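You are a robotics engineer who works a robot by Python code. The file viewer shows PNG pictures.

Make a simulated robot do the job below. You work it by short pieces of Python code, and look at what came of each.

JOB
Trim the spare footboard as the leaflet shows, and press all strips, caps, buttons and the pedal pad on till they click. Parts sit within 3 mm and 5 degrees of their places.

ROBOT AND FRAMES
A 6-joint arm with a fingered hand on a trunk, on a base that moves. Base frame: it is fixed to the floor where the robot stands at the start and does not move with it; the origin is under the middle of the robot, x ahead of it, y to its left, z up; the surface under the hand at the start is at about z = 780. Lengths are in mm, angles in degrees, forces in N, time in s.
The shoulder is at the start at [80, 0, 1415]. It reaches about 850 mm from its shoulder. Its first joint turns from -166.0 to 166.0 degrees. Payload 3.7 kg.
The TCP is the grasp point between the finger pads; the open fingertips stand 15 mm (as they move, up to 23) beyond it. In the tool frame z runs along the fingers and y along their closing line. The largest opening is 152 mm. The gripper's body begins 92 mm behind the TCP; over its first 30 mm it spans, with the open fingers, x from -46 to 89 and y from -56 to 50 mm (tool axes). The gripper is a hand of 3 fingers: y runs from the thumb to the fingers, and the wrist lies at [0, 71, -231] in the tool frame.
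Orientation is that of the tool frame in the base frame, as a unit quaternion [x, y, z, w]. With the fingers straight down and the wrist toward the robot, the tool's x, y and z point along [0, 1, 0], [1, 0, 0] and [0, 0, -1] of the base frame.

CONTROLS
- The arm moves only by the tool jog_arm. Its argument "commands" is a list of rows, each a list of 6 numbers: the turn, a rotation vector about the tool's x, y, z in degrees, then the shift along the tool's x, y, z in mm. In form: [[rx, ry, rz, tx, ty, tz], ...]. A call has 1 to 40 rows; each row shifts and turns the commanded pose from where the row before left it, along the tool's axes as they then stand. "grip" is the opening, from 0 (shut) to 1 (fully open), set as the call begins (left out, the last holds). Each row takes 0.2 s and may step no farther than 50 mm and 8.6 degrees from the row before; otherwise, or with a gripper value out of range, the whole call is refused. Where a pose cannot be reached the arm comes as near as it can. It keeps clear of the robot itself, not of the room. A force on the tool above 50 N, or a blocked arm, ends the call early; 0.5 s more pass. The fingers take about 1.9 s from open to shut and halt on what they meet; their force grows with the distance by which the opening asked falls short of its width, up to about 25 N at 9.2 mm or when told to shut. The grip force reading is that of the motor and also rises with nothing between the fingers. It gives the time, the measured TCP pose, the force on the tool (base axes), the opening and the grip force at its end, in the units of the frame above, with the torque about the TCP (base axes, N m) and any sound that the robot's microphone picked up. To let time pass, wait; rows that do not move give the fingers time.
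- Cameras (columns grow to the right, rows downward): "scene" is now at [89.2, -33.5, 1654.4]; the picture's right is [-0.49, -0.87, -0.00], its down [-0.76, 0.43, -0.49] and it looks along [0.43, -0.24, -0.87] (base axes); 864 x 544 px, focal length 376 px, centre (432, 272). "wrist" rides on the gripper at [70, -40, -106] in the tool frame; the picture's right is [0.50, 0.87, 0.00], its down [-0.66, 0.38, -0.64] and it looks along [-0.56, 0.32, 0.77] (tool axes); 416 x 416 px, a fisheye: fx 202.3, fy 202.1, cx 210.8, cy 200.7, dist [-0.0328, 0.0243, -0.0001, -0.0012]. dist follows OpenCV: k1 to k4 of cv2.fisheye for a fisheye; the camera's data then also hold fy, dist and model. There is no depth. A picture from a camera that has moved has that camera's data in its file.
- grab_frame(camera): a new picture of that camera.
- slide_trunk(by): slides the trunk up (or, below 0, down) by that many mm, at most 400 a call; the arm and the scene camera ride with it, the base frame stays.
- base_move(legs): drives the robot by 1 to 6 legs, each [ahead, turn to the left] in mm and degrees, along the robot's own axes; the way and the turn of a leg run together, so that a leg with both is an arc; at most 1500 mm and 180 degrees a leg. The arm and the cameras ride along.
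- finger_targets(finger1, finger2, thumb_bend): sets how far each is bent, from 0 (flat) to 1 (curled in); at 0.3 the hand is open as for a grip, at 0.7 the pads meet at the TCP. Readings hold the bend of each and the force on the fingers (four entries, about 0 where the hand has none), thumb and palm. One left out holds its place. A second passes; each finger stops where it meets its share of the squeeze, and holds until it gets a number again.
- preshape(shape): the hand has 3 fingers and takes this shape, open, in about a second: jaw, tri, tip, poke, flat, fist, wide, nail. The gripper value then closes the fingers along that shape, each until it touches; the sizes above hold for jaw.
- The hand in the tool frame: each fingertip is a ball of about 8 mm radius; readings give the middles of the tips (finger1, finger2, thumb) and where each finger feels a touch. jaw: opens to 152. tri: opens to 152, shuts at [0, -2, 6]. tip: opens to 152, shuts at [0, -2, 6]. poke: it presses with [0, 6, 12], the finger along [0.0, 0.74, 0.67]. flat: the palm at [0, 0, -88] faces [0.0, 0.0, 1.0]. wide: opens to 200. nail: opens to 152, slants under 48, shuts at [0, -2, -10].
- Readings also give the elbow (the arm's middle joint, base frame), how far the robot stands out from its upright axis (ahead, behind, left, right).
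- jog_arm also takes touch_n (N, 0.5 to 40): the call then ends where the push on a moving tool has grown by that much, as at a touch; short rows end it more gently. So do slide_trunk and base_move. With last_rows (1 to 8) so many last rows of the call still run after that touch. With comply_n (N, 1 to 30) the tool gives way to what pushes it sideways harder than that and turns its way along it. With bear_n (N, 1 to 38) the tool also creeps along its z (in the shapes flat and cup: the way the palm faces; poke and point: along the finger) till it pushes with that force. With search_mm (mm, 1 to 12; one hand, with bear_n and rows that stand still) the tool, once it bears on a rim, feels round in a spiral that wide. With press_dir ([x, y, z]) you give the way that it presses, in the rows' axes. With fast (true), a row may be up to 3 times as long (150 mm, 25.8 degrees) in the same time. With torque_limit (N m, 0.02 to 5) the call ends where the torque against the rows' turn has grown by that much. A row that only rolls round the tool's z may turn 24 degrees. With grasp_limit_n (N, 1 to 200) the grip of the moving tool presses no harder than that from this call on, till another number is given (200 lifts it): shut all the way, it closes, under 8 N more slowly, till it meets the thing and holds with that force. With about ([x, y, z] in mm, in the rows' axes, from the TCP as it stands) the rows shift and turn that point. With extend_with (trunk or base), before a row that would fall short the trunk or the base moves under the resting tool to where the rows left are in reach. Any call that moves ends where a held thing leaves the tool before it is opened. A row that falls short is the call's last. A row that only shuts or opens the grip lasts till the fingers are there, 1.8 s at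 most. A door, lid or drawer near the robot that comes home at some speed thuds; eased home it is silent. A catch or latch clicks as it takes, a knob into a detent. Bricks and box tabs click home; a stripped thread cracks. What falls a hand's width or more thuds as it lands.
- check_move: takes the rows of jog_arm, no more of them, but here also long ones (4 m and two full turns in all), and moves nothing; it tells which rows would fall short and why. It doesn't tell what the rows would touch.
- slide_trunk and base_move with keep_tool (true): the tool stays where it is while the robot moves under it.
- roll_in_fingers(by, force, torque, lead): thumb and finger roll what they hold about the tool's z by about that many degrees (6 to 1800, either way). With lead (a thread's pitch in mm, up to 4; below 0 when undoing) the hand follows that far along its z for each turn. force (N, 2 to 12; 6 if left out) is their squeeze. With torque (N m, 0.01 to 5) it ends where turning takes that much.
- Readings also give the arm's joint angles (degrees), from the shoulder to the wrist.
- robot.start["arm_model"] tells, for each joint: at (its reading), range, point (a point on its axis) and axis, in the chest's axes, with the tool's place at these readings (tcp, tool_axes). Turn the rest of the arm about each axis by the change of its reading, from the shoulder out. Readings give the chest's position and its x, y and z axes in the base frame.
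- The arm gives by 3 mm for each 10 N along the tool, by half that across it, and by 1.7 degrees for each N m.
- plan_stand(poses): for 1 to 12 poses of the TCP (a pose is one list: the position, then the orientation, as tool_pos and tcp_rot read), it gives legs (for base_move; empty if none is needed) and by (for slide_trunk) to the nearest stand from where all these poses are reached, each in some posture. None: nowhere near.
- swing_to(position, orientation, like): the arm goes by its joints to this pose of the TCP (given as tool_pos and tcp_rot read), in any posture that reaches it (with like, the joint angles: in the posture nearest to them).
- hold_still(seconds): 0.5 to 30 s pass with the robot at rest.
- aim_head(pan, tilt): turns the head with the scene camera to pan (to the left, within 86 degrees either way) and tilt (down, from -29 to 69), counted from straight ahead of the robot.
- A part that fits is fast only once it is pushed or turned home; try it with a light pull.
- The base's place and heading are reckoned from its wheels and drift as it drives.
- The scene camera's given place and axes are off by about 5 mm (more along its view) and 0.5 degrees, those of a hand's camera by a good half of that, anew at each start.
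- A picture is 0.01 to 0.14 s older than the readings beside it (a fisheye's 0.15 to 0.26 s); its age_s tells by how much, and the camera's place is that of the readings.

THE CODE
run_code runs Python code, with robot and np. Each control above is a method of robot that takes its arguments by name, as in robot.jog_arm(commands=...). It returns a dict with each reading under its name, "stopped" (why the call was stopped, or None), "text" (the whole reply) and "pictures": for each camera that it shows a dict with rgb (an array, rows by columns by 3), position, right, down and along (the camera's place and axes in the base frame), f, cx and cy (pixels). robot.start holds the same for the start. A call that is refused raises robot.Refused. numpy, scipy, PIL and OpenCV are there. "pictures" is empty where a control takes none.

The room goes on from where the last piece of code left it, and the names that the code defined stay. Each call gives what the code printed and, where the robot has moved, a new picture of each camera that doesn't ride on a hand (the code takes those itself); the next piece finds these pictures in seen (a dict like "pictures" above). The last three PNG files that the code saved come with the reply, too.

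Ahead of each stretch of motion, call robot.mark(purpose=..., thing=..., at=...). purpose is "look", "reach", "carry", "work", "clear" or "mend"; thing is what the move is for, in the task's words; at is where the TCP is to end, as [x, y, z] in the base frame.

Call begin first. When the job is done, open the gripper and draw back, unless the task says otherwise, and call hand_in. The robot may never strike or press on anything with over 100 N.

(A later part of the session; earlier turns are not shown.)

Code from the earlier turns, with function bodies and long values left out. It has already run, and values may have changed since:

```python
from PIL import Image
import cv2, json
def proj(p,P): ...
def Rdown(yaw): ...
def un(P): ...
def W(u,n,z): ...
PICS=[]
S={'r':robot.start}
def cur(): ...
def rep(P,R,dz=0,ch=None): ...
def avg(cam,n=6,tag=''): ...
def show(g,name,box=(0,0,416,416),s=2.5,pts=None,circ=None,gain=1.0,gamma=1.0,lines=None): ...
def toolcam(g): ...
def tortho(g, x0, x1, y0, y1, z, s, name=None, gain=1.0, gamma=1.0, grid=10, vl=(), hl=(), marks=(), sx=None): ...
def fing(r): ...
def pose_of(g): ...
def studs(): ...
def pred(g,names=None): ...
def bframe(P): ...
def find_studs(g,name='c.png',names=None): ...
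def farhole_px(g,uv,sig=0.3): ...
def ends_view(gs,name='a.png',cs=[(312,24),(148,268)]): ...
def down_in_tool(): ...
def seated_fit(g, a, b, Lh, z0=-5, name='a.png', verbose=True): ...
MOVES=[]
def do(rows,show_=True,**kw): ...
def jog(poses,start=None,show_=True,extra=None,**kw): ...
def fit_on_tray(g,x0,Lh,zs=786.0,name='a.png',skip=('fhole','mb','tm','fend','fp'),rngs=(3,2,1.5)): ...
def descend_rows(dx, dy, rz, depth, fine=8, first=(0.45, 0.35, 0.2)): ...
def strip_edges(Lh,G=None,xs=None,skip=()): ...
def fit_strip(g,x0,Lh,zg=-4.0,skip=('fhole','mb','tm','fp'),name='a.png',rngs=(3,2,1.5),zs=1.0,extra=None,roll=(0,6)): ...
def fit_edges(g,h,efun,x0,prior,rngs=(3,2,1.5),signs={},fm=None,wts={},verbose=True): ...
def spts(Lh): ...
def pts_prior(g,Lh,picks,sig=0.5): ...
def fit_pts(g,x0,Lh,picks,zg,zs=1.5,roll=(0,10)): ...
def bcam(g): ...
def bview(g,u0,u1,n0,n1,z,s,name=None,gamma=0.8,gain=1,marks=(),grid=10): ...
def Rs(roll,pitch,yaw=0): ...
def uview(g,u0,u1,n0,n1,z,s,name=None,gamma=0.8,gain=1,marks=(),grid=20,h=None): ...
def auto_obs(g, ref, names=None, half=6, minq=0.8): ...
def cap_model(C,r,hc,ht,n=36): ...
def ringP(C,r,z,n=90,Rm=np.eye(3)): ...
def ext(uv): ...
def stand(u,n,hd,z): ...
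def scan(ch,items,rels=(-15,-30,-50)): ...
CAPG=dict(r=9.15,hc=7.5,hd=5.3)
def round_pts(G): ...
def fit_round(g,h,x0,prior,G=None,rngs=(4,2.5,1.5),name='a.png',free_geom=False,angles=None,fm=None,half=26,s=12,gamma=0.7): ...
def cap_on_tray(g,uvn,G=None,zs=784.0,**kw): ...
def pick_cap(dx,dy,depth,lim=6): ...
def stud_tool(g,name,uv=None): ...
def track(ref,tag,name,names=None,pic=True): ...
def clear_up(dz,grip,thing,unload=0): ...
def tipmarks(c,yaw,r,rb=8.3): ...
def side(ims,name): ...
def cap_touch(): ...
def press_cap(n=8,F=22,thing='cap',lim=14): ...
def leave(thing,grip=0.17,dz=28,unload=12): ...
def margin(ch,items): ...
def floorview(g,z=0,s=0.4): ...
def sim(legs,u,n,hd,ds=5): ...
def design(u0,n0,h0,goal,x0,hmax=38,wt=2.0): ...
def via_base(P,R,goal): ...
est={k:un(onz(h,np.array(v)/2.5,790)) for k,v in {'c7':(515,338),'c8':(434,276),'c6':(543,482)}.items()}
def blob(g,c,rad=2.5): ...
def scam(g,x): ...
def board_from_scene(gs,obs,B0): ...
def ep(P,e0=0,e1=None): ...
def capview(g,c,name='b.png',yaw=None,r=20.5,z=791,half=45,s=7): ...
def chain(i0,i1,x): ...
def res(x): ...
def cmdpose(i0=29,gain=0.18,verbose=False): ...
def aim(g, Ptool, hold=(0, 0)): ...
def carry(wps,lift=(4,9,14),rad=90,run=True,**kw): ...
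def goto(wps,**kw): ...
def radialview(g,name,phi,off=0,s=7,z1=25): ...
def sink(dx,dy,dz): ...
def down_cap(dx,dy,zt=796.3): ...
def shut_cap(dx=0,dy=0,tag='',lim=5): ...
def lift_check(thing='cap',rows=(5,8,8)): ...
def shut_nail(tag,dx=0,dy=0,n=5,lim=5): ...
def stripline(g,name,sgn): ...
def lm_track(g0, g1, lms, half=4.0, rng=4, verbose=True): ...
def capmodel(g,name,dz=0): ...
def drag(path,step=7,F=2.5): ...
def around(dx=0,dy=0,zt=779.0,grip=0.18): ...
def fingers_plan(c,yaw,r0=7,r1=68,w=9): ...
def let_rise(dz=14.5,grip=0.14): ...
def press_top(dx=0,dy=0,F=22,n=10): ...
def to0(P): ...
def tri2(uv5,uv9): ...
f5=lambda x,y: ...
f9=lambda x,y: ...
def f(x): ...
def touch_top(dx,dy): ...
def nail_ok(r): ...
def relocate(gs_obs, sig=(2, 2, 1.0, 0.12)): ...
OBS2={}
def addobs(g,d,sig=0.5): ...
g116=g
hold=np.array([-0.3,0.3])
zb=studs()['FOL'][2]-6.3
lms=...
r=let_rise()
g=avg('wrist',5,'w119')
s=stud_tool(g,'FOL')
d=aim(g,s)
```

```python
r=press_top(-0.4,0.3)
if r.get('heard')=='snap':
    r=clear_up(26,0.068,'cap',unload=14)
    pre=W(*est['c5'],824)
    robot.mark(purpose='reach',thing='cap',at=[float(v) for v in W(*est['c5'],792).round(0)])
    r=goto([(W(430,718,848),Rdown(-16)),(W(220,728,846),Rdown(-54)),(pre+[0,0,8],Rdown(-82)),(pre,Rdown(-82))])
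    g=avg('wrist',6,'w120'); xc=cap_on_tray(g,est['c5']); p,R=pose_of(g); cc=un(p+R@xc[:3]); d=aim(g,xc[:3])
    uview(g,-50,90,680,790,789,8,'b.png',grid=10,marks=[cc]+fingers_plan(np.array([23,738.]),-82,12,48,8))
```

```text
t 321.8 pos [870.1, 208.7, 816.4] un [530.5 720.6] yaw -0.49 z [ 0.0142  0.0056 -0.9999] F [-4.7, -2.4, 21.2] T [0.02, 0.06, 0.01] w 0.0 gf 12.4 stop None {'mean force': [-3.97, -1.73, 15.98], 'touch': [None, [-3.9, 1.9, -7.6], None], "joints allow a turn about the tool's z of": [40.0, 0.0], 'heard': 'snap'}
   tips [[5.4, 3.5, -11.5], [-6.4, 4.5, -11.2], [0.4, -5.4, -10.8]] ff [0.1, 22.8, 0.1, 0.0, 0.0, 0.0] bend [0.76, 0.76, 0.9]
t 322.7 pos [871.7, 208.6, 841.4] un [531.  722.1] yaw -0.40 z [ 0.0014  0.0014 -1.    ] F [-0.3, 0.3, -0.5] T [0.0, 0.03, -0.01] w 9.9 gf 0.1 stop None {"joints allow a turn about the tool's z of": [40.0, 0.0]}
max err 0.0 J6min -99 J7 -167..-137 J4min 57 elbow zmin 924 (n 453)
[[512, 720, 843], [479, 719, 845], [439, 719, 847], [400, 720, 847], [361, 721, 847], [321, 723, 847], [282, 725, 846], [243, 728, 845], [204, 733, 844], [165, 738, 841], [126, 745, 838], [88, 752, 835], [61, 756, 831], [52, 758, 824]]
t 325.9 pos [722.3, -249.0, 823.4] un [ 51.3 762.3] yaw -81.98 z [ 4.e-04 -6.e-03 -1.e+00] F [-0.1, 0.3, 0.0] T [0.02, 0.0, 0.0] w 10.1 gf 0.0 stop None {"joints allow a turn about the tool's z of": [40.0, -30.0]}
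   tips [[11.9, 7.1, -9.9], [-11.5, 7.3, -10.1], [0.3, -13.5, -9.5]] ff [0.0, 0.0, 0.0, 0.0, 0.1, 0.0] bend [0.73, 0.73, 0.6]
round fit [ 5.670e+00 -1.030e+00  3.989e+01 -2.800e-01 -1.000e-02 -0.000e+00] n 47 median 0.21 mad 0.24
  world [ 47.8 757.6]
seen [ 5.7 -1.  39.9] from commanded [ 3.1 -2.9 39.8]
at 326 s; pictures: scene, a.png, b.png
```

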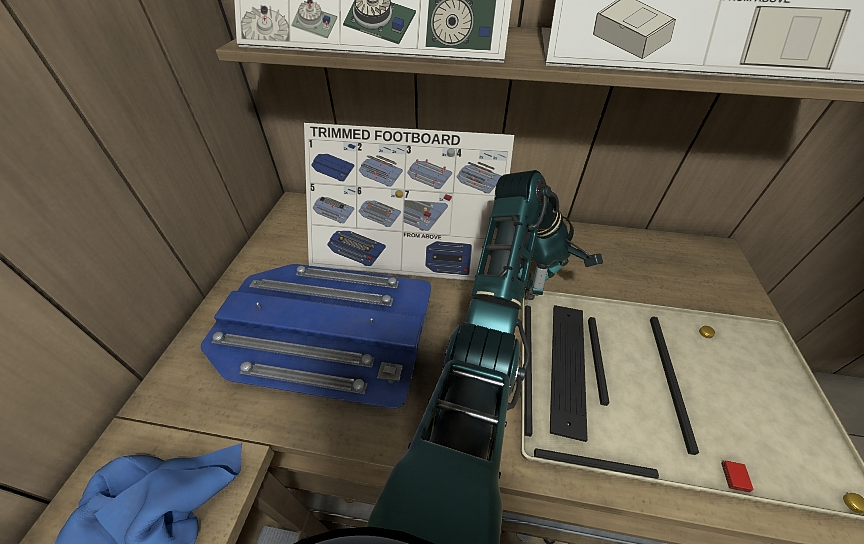

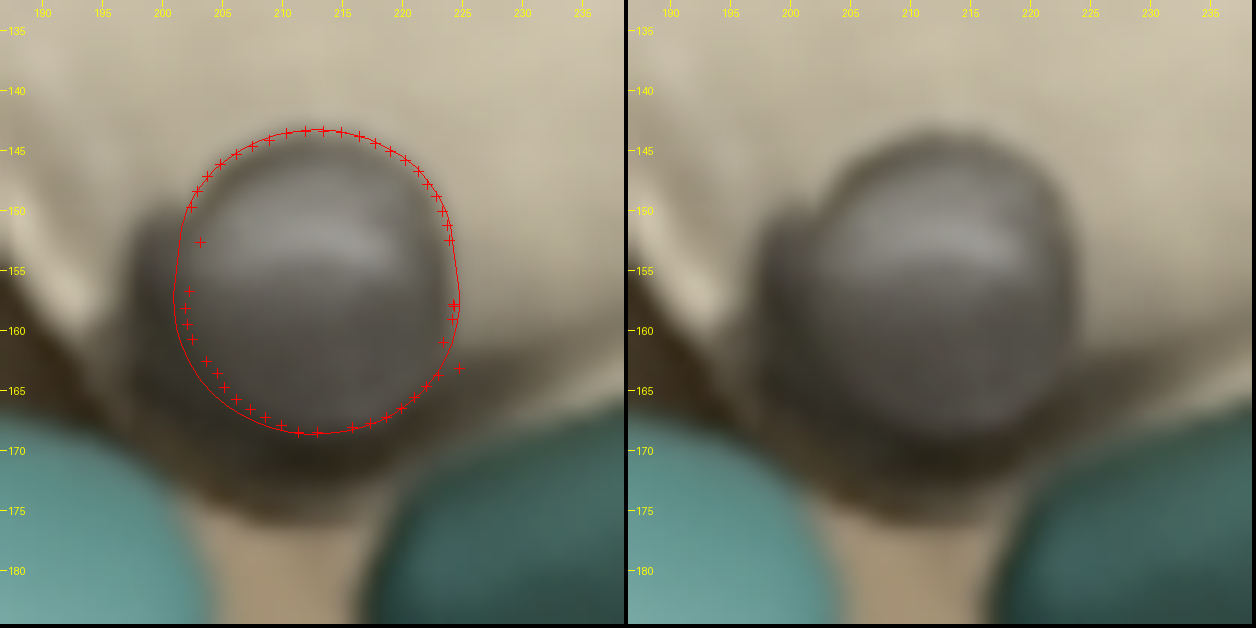

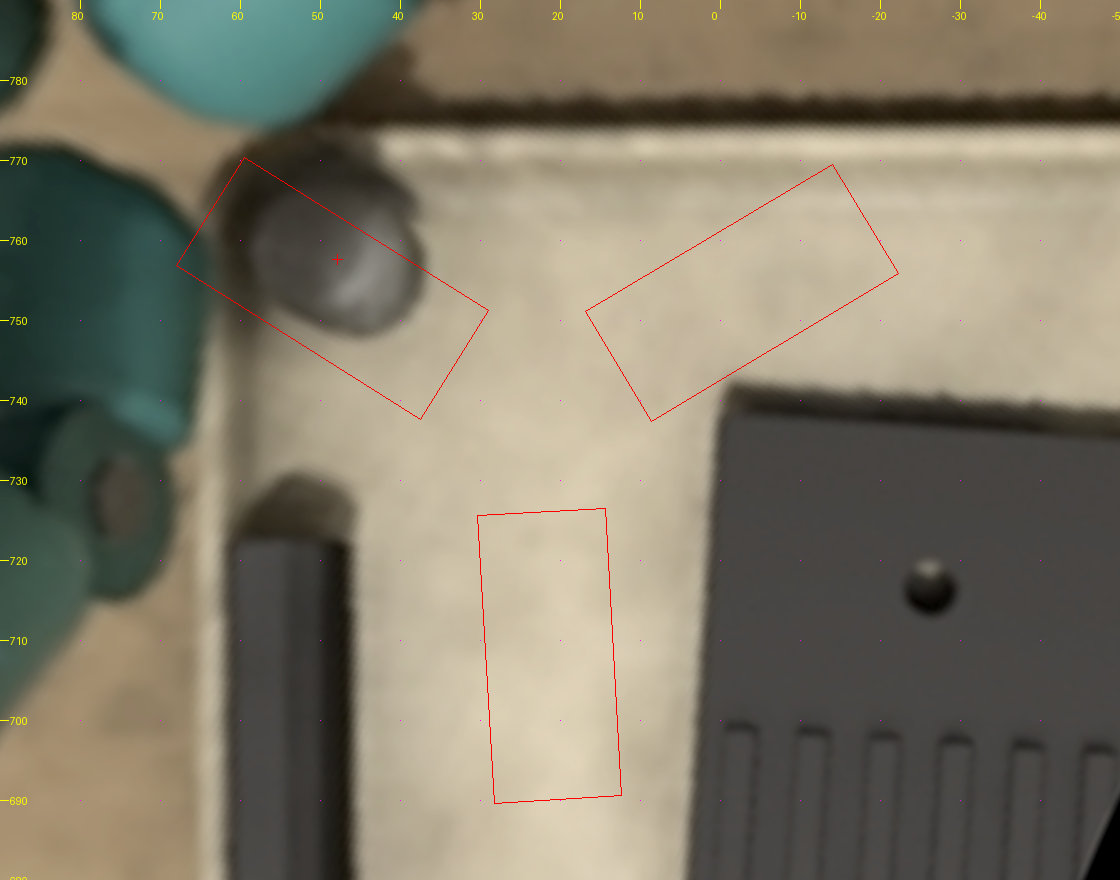

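```python
r=touch_top(3.8,-2.3)
g=avg('wrist',5,'w121'); I1=show(g,None,box=(130,110,320,300),s=4,gamma=0.6)
ok=r['stopped'] and 789.5<r['tool_pos'][2]<795.5 and np.hypot(*(un(r['tool_pos'])-cc))<3.5; print(ok)
if ok:
    robot.mark(purpose='work',thing='cap',at=[float(v) for v in W(17,737,792).round(0)])
    r=drag([(16.5,736.5)],step=8)
    g=avg('wrist',5,'w122')
side([I1,show(g,None,box=(130,110,320,300),s=4,gamma=0.6)],'b.png')
p,R=pose_of(g); uview(g,-50,90,680,790,789,8,'a.png',grid=10,marks=[un(p)]+fingers_plan(un(p),-82,12,48,8))
```

```text
t 328.3 pos [718.3, -251.0, 792.0] un [ 47.9 759.4] yaw -81.85 z [ 0.0024 -0.0058 -1.    ] F [0.5, -0.5, 0.8] T [-0.03, 0.0, -0.01] w 10.7 gf 0.0 stop stopped in row 9: the force on the tool changed by as much as was asked; the commanded pose now lies on the row's line, as far along as the tool got {"joints allow a turn about the tool's z of": [40.0, -30.0], 'stopped in row 9': "the force on the tool changed by as much as was asked; the commanded pose now lies on the row's line, as far along as the tool got"}
   tips [[11.9, 7.1, -9.9], [-11.5, 7.3, -10.1], [0.3, -13.5, -9.5]] ff [0.2, 0.0, 0.0, 0.1, 0.0, 0.0] bend [0.73, 0.73, 0.6]
True
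8
t 330.4 pos [687.1, -272.6, 793.8] un [ 15.9 739. ] yaw -81.74 z [ 4.e-04 -6.e-03 -1.e+00] F [0.7, 1.3, 3.6] T [0.0, 0.02, 0.02] w 10.6 gf 0.0 stop None {'touch': [None, [-5.4, 4.2, -1.9], None], "joints allow a turn about the tool's z of": [60.0, -30.0]}
   tips [[11.9, 7.1, -9.9], [-11.4, 6.9, -10.1], [0.3, -13.5, -9.5]] ff [0.2, 3.7, 0.1, 0.1, 0.0, 0.1] bend [0.73, 0.73, 0.6]
at 331 s; pictures: scene, b.png, a.png
```

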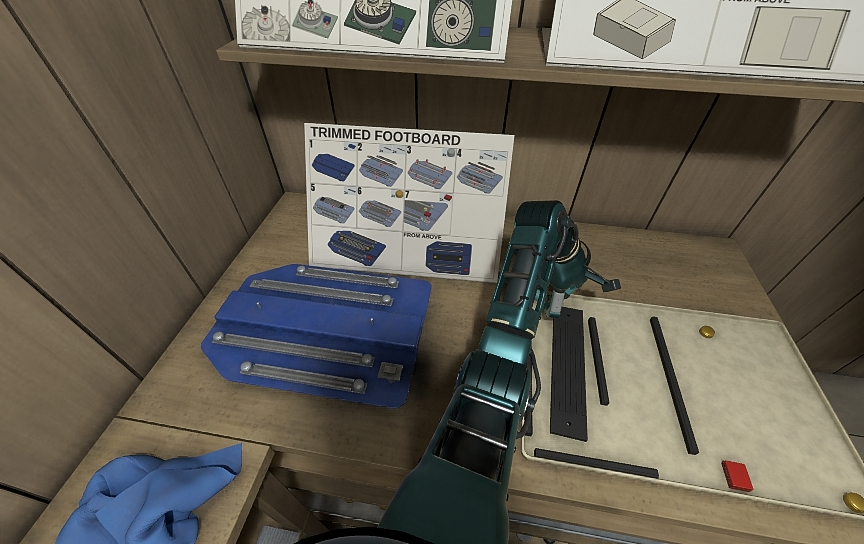

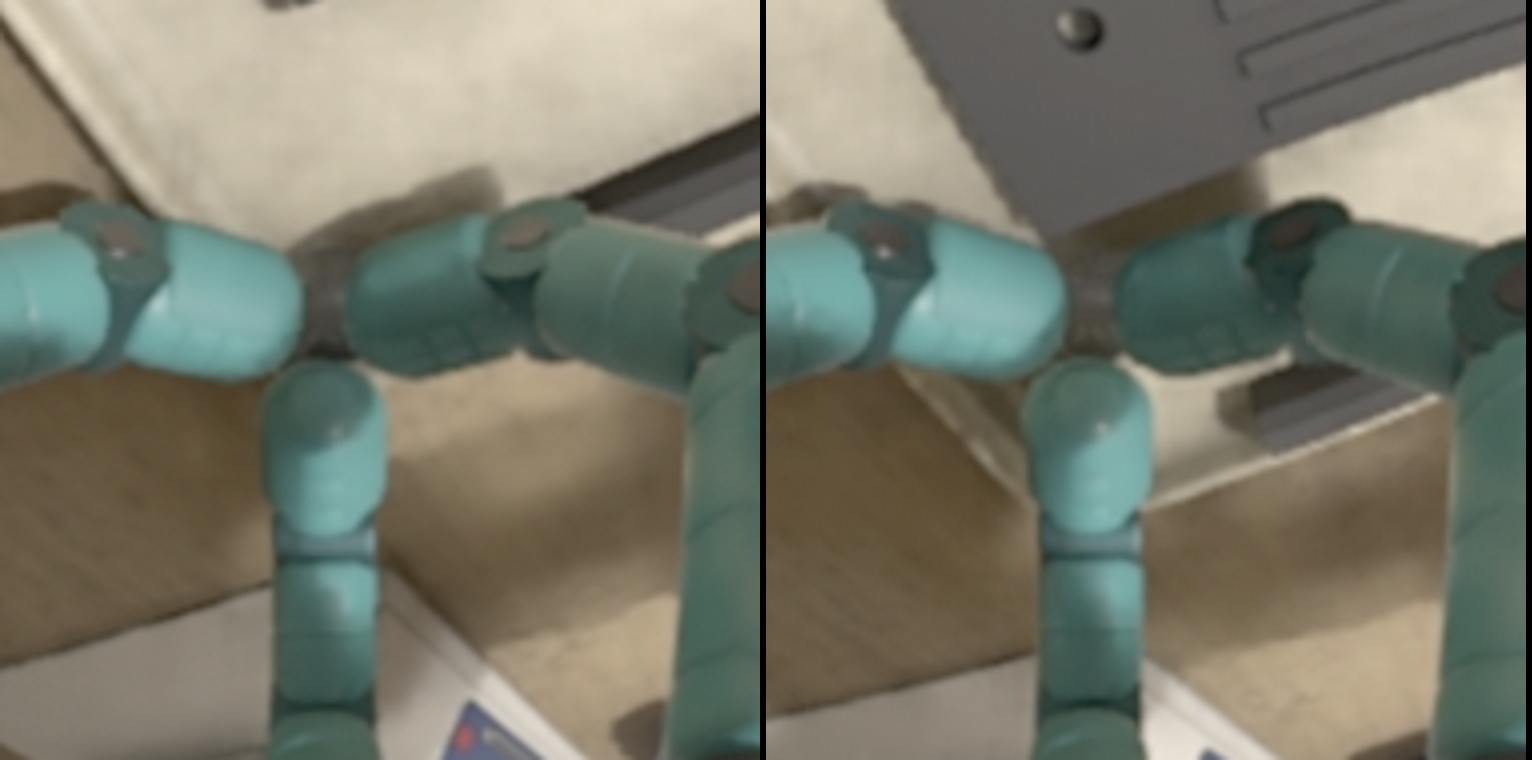

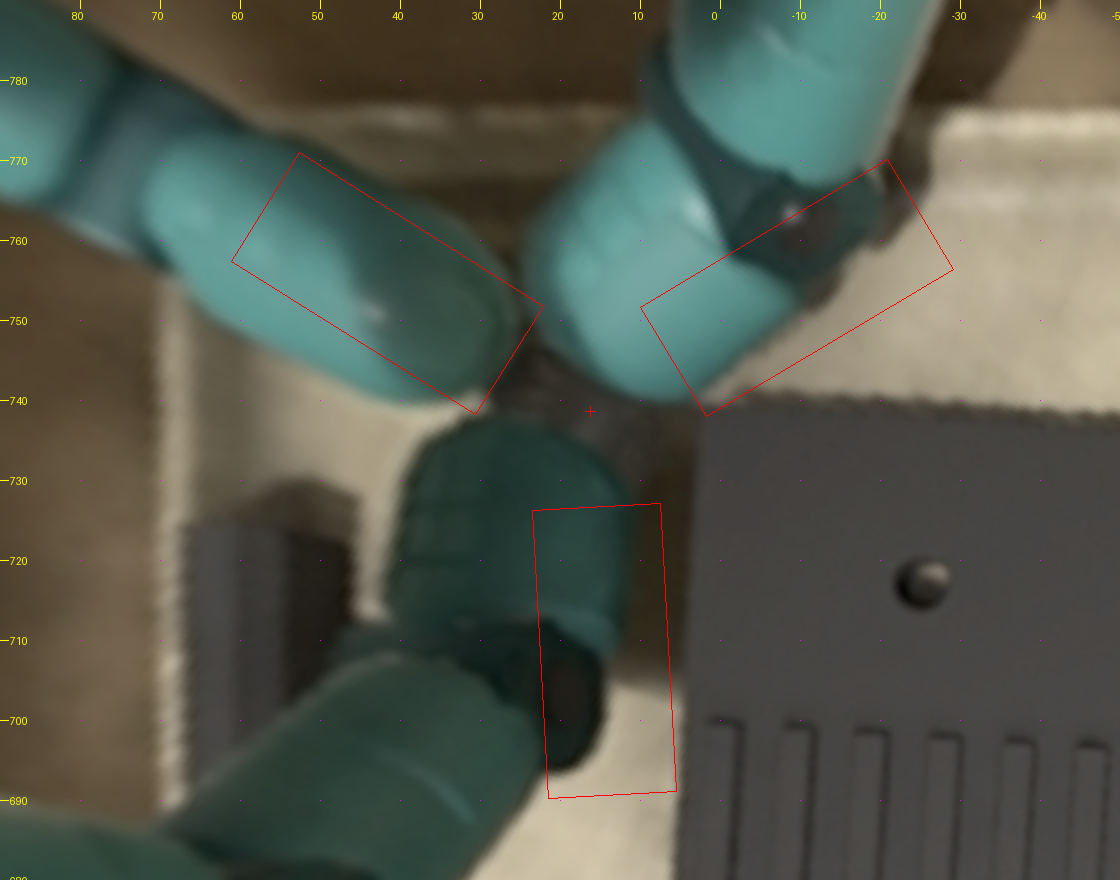

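```python
import inspect
for m in MOVES[-22:]:
    a=m['after']; print(a['time'],m['kw'],len(m['rows']),np.array(a['tool_pos']),a['wrist_force'],a['gripper_width'],a.get('heard'))
```

```text
263.9 {'grip': 0, 'grasp_limit_n': 5, 'bear_n': 3} 5 [ 547.4 -592.7  781.7] [-0.3, -0.2, 1.6] 16.7 None
268.7 {} 22 [582.8 115.4 829.8] [-0.5, -0.6, 0.4] 16.1 None
269.8 {} 3 [582.9 115.  818.1] [0.4, 0.0, -0.6] 16.1 None
271.7 {'bear_n': 4} 7 [580.8 114.  807.5] [0.5, 0.7, 0.7] 15.8 None
273.2 {'grip': 0.14} 3 [579.7 114.4 821.6] [0.4, -0.1, -0.1] 20.9 None
276.1 {'bear_n': 22, 'grip': 0, 'grasp_limit_n': 12} 10 [580.8 114.8 816. ] [-2.4, -0.8, 22.1] 0.1 snap
277.1 {'grip': 0.068} 3 [582.3 115.  851.8] [0.3, 0.4, -0.5] 9.8 None
279.5 {} 10 [ 620.6 -212.9  860.4] [-1.0, 0.5, 0.2] 10.2 None
298.9 {} 4 [ 698.  -301.9  873.5] [0.0, -0.6, 1.0] 10.2 None
304.1 {'touch_n': 2} 10 [ 696.1 -303.4  793.6] [0.2, 0.3, 1.5] 10.2 None
307.3 {'bear_n': 2.5} 13 [ 644.2 -371.4  793.8] [0.1, 0.2, 3.2] 10.3 None
308.9 {'grip': 0.175, 'touch_n': 9} 6 [ 645.  -370.1  782.5] [1.0, 0.4, 3.0] 26.8 None
310.1 {'grip': 0, 'grasp_limit_n': 5, 'bear_n': 3} 5 [ 643.6 -369.9  782. ] [-0.4, -1.4, 2.1] 15.9 None
314.6 {} 20 [870.9 207.1 830.3] [0.3, 0.8, 0.0] 15.2 None
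315.7 {} 3 [872.7 209.  817.4] [-0.1, 0.0, 0.0] 14.4 None
317.6 {'bear_n': 4} 7 [872.4 209.5 806.8] [-0.4, -0.2, 1.5] 15.2 None
319.1 {'grip': 0.14} 3 [871.6 209.1 820.2] [0.7, 0.2, -0.5] 20.9 None
321.8 {'bear_n': 22, 'grip': 0, 'grasp_limit_n': 12} 10 [870.1 208.7 816.4] [-4.7, -2.4, 21.2] 0.0 snap
322.7 {'grip': 0.068} 2 [871.7 208.6 841.4] [-0.3, 0.3, -0.5] 9.9 None
325.9 {} 14 [ 722.3 -249.   823.4] [-0.1, 0.3, 0.0] 10.1 None
328.3 {'touch_n': 2} 10 [ 718.3 -251.   792. ] [0.5, -0.5, 0.8] 10.7 None
330.4 {'bear_n': 2.5} 8 [ 687.1 -272.6  793.8] [0.7, 1.3, 3.6] 10.6 None
at 331 s; pictures: none, as the robot has not moved
```

```python
g=avg('wrist',6,'w123')
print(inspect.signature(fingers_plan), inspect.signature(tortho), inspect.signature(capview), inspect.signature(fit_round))
show(g,'a.png',s=2.3,gamma=0.7)
show(g,'b.png',box=(140,90,300,250),s=5.5,gamma=0.7)
print(cmdpose()[0], cur()[0], S['r']['touch'])
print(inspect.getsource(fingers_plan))
```

```text
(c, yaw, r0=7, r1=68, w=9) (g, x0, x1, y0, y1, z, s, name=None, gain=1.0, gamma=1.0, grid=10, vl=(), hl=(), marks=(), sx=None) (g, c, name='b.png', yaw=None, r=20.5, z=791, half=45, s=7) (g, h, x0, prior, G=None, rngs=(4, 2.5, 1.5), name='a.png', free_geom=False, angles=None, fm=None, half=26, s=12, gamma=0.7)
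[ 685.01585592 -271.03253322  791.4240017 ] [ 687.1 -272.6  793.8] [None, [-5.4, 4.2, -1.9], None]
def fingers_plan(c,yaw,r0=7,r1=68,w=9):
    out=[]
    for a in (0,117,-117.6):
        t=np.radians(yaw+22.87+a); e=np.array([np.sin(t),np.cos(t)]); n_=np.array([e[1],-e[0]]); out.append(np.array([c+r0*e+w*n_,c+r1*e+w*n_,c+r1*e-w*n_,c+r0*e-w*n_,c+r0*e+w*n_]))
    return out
at 331 s; pictures: a.png, b.png
```

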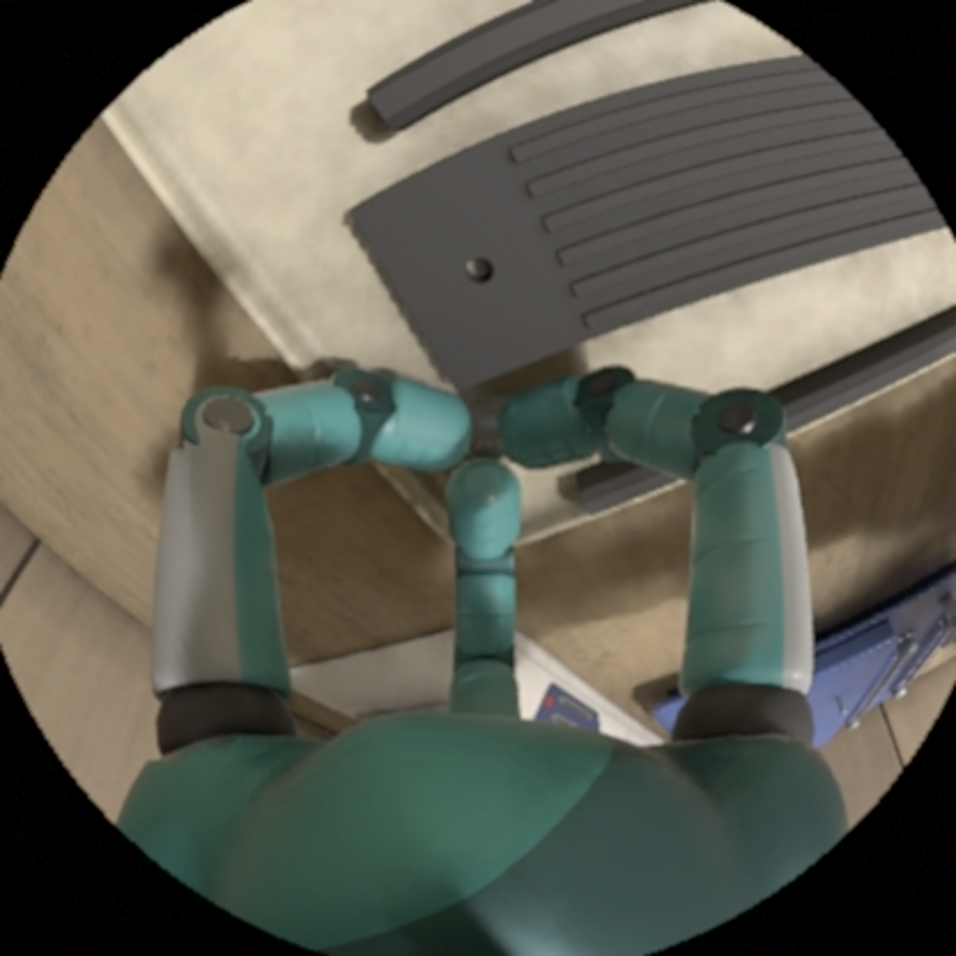

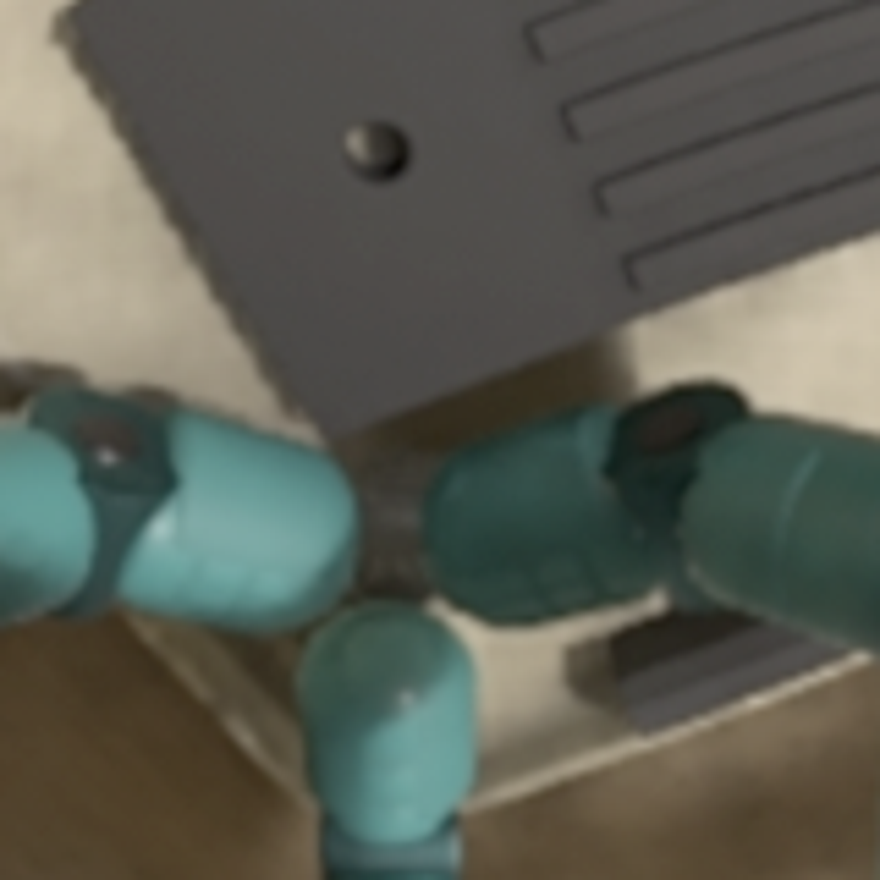

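```python
p,R=pose_of(g); pc,Rc=cmdpose()
print('cmd in tool',R.T@(pc-p))
for m in MOVES[-12:-9]+MOVES[-1:]: print(np.round(np.sum(m['rows'],0),2), m['after']['tool_pos'], m['after'].get('touch'))
def capline(g,P):
    uv=proj(toolcam(g),np.array(P)+round_pts(CAPG)); hull=uv[cv2.convexHull(uv.astype(np.float32),returnPoints=False)[:,0]]; return np.vstack([hull,hull[:1]])
zt=p[2]-(p[2]-11.7+2.3)
ims=[show(g,None,box=(190,160,235,205),s=10,gamma=0.55,lines=L) for L in (None,[capline(g,(0,0,10.3))],[capline(g,(-1.5,0.8,10.3))])]
I=Image.new('RGB',(1350,450)); [I.paste(im,(450*i,0)) for i,im in enumerate(ims)]; I.save('a.png'); print(CAPG)
```

```text
cmd in tool [1.60045387 1.40292537 2.1104472 ]
[  0.     0.     0.    57.9  -62.65   0.  ] [644.2, -371.4, 793.8] [None, [-6.7, 4.2, -2.6], [-0.7, -8.0, -2.1]]
[ 0.    0.    0.    0.    0.   12.09] [645.0, -370.1, 782.5] [[19.1, 10.8, -1.2], [-18.7, 11.4, -1.4], [-0.9, -21.3, -3.0]]
[ 0.   0.   0.   0.1 -0.2  0. ] [643.6, -369.9, 782.0] [[9.1, 6.2, -10.1], [-9.6, 5.0, -9.4], [-0.1, -9.5, -9.4]]
[  0.     0.     0.    33.89 -16.3    0.  ] [687.1, -272.6, 793.8] [None, [-5.4, 4.2, -1.9], None]
{'r': 9.15, 'hc': 7.5, 'hd': 5.3}
at 331 s; pictures: a.png
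```

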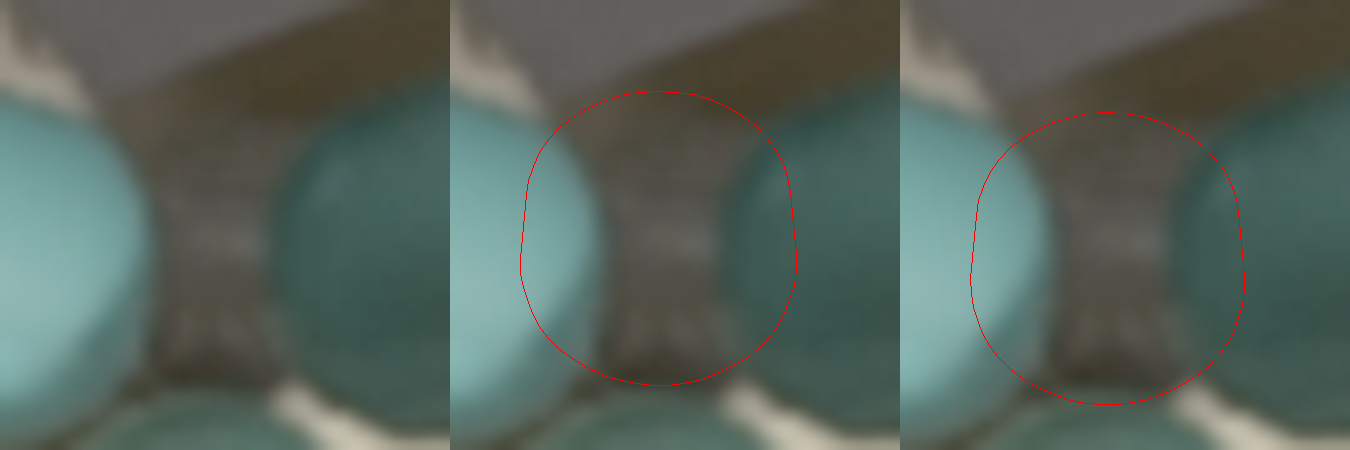

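```python
robot.mark(purpose='reach',thing='cap',at=[687,-272,782])
r=around(dx=-2.2,dy=-0.8,zt=779.6,grip=0.155)
g=avg('wrist',6,'w124'); p,_=cur()
x=cap_on_tray(g,un(p),zs=p[2]+2.3)
show(g,'b.png',box=(140,90,300,250),s=5.5,gamma=0.7); print(x.round(2))
```

```text
t 332.0 pos [687.8, -273.7, 781.5] un [ 15.1 740.1] yaw -81.85 z [ 0.0046 -0.0077 -1.    ] F [-2.0, 0.2, 3.7] T [-0.06, -0.04, -0.03] w 24.2 gf 0.0 stop None {'touch': [[17.0, 9.8, -1.9], [-41.8, 23.6, -12.8], [-6.1, -45.8, -11.1]], "joints allow a turn about the tool's z of": [50.0, -30.0]}
   tips [[17.4, 9.6, -9.9], [-17.6, 10.1, -10.1], [0.3, -19.9, -9.5]] ff [0.5, 1.0, 0.1, 0.1, 2.5, 0.1] bend [0.7, 0.7, 0.55]
round fit [ 0.6  -1.59 -2.06 -0.48  0.09  0.  ] n 19 median 0.19 mad 0.39
  world [ 14.6 740.3]
[ 0.6  -1.59 -2.06 -0.48  0.09  0.  ]
at 332 s; pictures: scene, a.png, b.png
```

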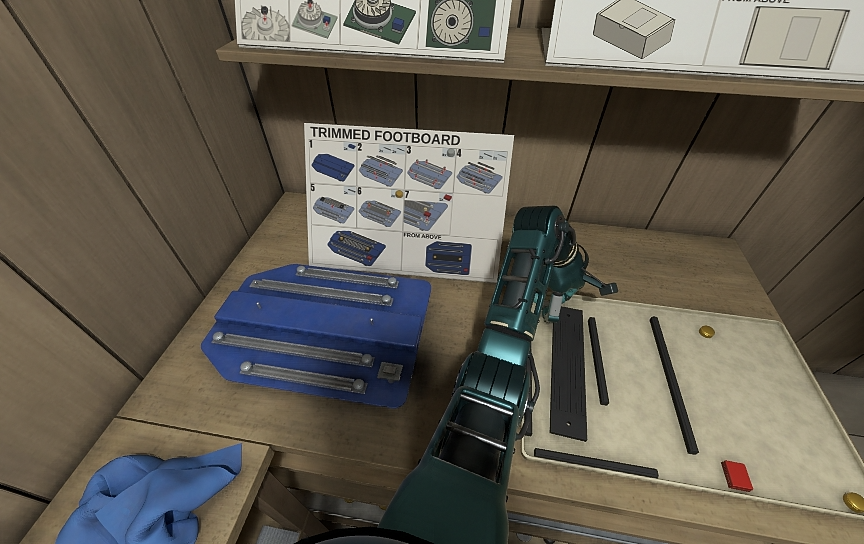

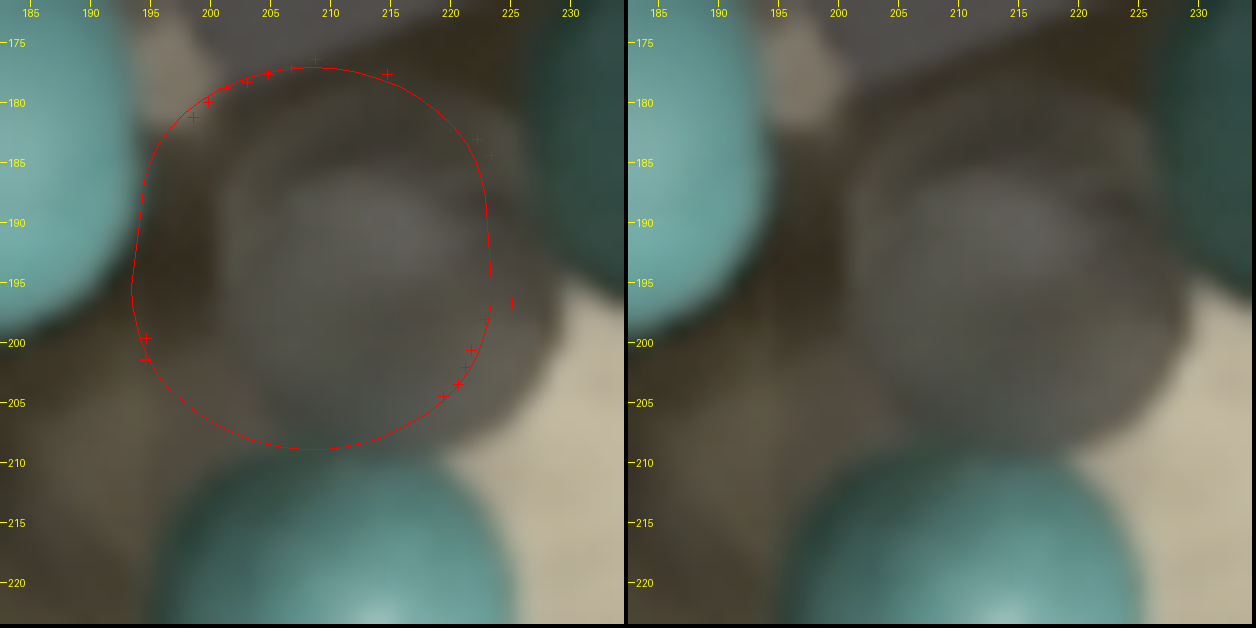

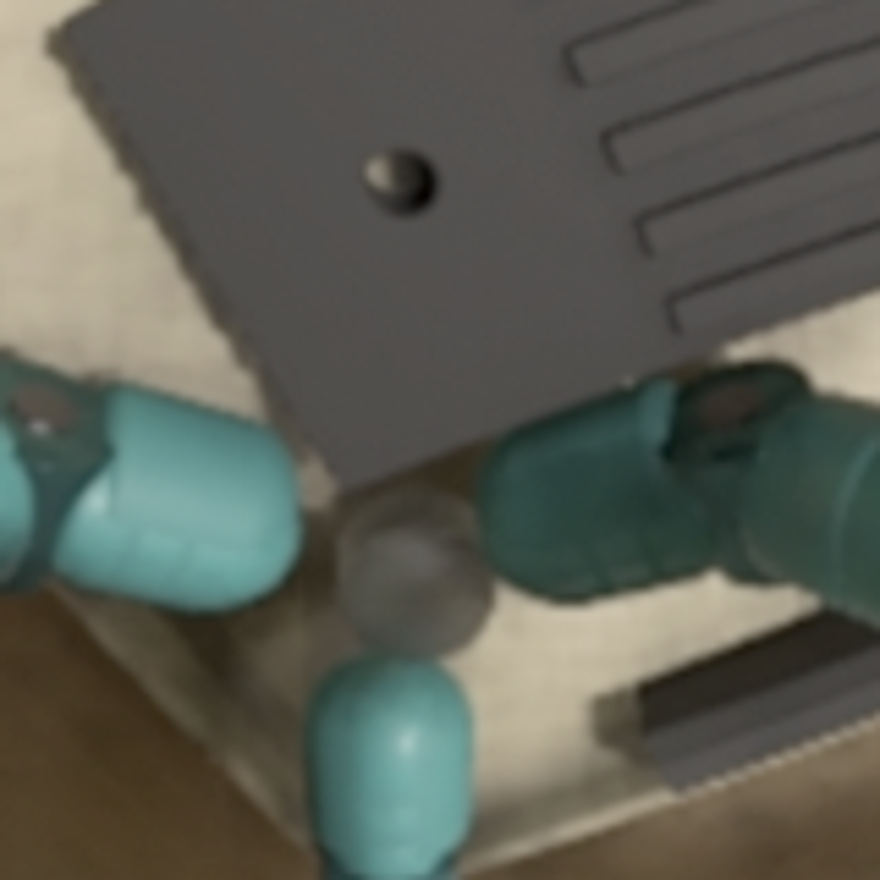

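```python
r=shut_nail('c5',dx=1.3,dy=1.6)
print(nail_ok(r), cap_touch())
g=avg('wrist',6,'w125'); show(g,'b.png',box=(140,90,300,250),s=5.5,gamma=0.7)
print(studs()['FIL'], un(studs()['FIL']))
for yw in (-20,-23): print(rep(np.r_[studs()['FIL'][:2],831.5],Rdown(yw)), rep(np.r_[studs()['FIL'][:2],806],Rdown(yw)))
```

```text
t 333.2 pos [687.9, -271.2, 781.1] un [ 17.5 739.2] yaw -81.74 z [ 0.0026 -0.0078 -1.    ] F [-0.2, 0.7, 3.1] T [0.0, -0.02, -0.04] w 16.4 gf 5.0 stop None {'mean force': [0.05, -0.22, 2.6], 'touch': [[9.2, 4.8, -10.6], [-9.3, 6.3, -9.0], [0.3, -10.1, -10.0]], "joints allow a turn about the tool's z of": [50.0, -30.0]}
   tips [[12.6, 8.4, -12.2], [-13.4, 8.2, -11.6], [-0.2, -15.5, -11.2]] ff [4.5, 5.0, 0.0, 0.0, 3.4, 0.0] bend [0.72, 0.72, 0.58]
True [-0.46242215  0.46346021]
[855.85745143 302.11596571 814.01379376] [610.98811439 671.16284014]
[-5, 71, 30, -27, -72, -135] e0.0 elb [419, 416] z1046 [-5, 70, 25, -28, -67, -133] e0.0 elb [419, 416] z1044
[-6, 72, 27, -29, -71, -131] e0.0 elb [422, 416] z1056 [-6, 73, 19, -31, -65, -128] e0.0 elb [423, 417] z1061
at 333 s; pictures: scene, b.png
```

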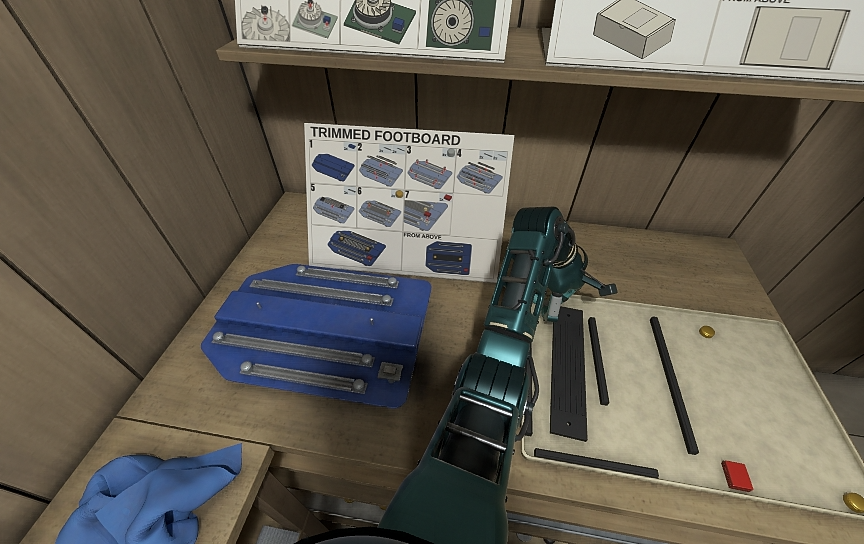

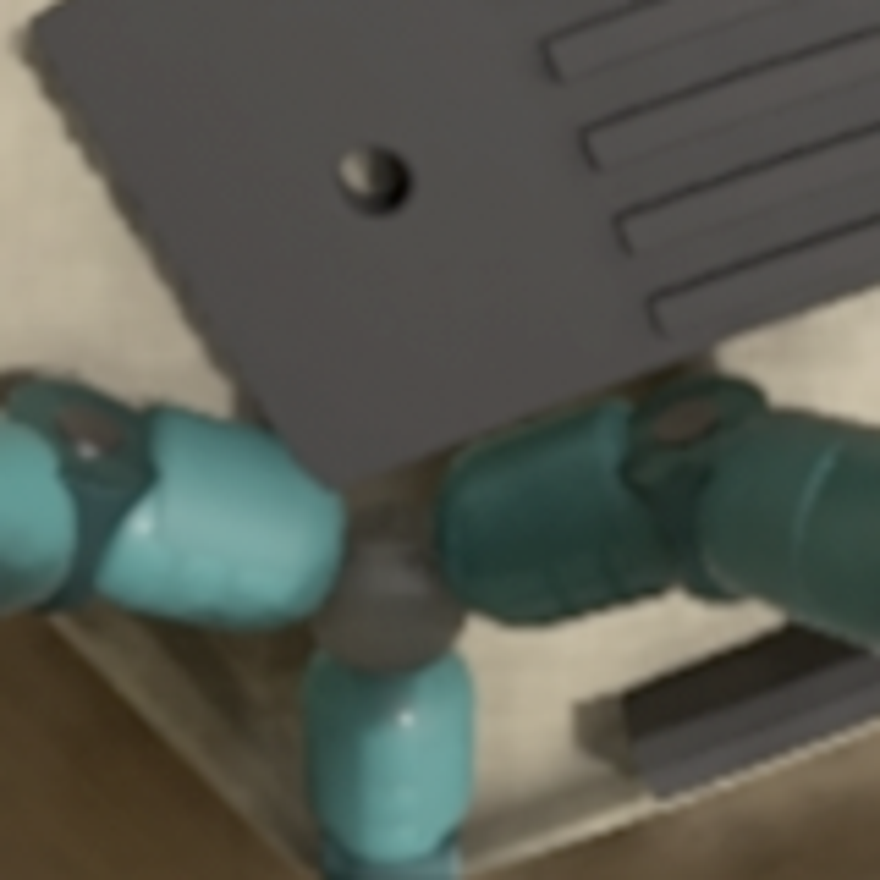

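```python
T=np.r_[studs()['FIL'][:2],831.5]
robot.mark(purpose='carry',thing='cap',at=[float(v) for v in T.round(0)])
r=carry([(W(60,725,846),Rdown(-76)),(W(300,690,852),Rdown(-48)),(W(590,672,850),Rdown(-22)),(T,Rdown(-21))],lift=(6,8,10),rad=70)
g=avg('wrist',6,'w126'); show(g,'a.png',s=2.3,gamma=0.7,pts=list(pred(g).values())); find_studs(g); stud_tool(g,'FIL')
```

```text
max err 0.0 J6min -105 J7 -151..-134 J4min 29 elbow zmin 910 (n 441)
[[32, 733, 819], [59, 726, 837], [97, 720, 846], [137, 714, 848], [176, 708, 849], [216, 702, 850], [255, 697, 851], [295, 692, 851], [335, 688, 852], [375, 685, 851], [414, 683, 851], [454, 680, 851], [494, 678, 851], [534, 675, 850], [574, 673, 848], [601, 672, 841], [611, 671, 832]]
t 337.7 pos [855.6, 302.6, 832.2] un [611.3 670.7] yaw -20.52 z [-0.0033 -0.0023 -1.    ] F [-0.5, 0.2, 0.4] T [-0.01, -0.04, 0.03] w 15.4 gf 4.8 stop None {'touch': [[6.6, 4.0, -11.9], [-7.8, 4.8, -11.2], [-0.6, -8.9, -10.4]], "joints allow a turn about the tool's z of": [0.0, -30.0]}
   tips [[13.3, 6.7, -10.1], [-13.4, 8.2, -11.6], [-0.2, -15.5, -11.2]] ff [3.3, 3.3, 0.0, 0.1, 2.9, 0.0] bend [0.72, 0.72, 0.58]
{'FOL': [210.9, 35.5], 'FIL': [209.5, 172.1], 'NOL': [386.7, 201.1]}
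stud in tool [ 0.62 -1.13 18.7 ]
at 338 s; pictures: scene, a.png, c.png
```

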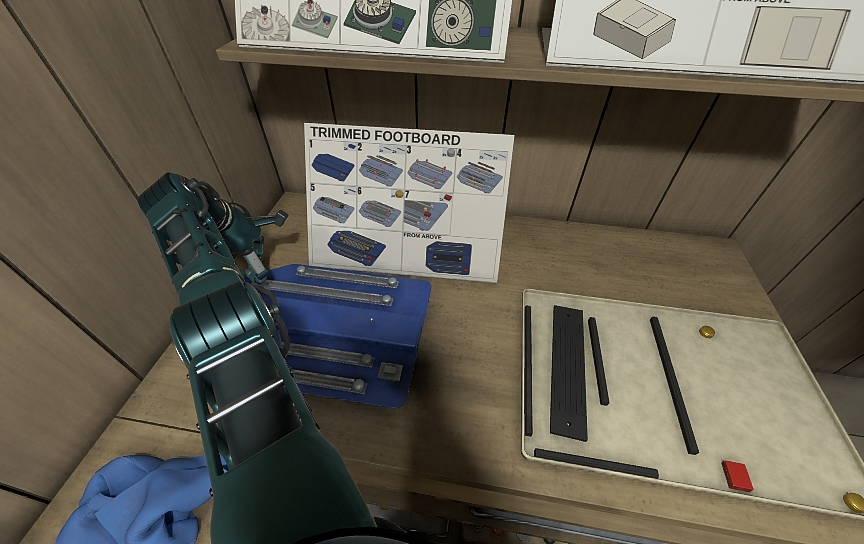

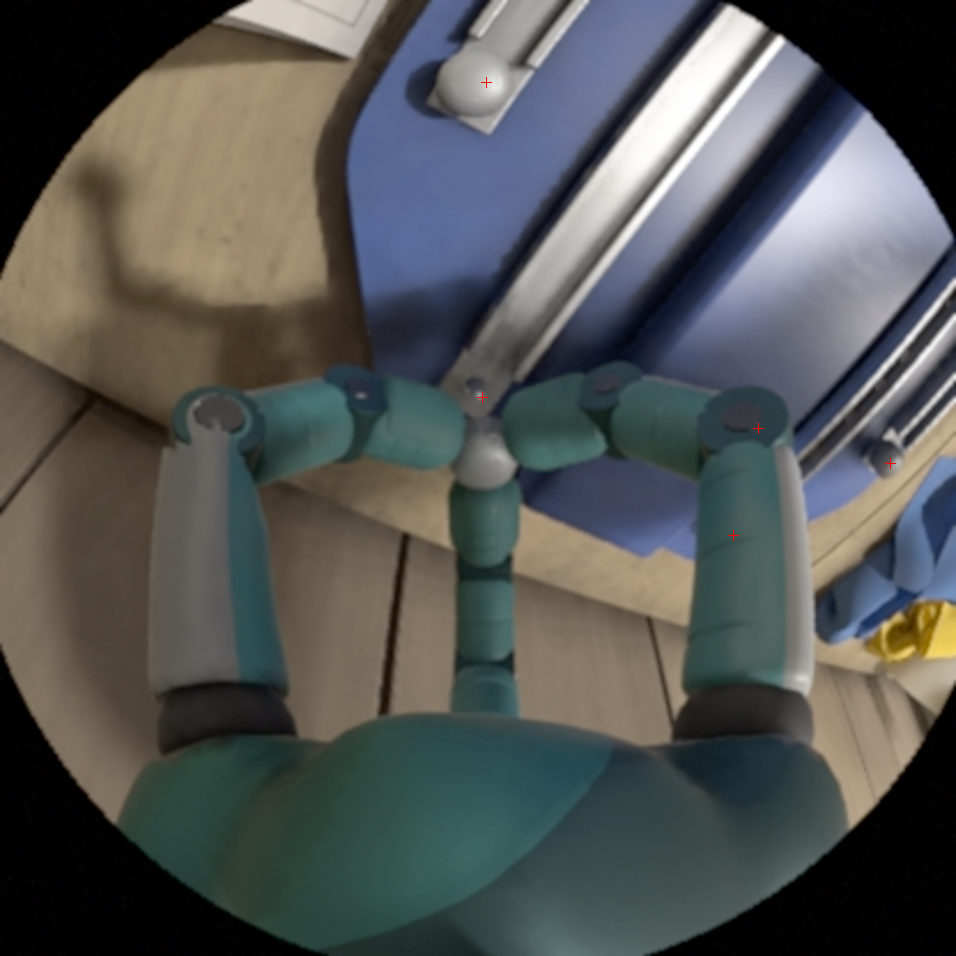

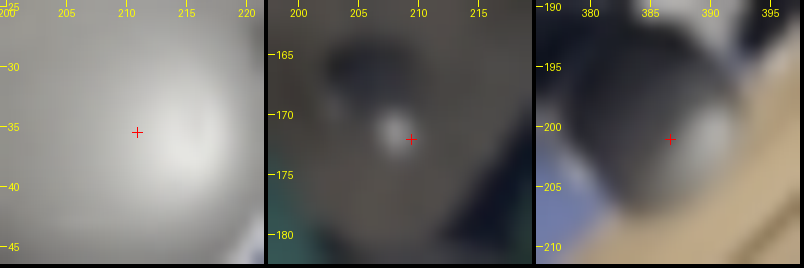

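```python
A=show(g,None,box=(192,152,224,190),s=20,gamma=0.6,gain=1.5,pts=[pred(g)['FIL']])
B=show(g,None,box=(185,12,233,69),s=13.3,gamma=0.9,lines=[capmodel(g,'FOL')])
I=Image.new('RGB',(1290,760)); I.paste(A,(0,0)); I.paste(B,(645,0)); I.save('a.png')
# earlier picks for comparison
for k,(e,ob) in list(OBS2.items())[-6:]: print(PICS[k]['tag'],e,ob)
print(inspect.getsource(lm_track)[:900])
```

```text
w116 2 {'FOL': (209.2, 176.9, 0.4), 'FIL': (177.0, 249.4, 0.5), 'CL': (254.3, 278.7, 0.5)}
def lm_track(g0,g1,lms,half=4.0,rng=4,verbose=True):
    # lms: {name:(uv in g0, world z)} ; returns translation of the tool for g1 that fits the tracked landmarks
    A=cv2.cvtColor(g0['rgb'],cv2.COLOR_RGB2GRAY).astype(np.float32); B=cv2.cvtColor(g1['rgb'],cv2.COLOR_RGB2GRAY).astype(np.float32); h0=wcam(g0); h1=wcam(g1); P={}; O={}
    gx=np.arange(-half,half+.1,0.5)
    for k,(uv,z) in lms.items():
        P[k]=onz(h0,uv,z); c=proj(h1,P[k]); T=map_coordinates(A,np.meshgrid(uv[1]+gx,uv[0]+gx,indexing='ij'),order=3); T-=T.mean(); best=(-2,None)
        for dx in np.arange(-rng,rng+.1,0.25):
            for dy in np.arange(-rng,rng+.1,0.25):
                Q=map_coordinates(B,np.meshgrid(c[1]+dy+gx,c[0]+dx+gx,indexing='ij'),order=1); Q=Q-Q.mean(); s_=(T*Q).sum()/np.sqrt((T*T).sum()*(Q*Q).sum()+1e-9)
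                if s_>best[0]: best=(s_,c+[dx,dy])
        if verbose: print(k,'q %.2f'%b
at 338 s; pictures: a.png
```

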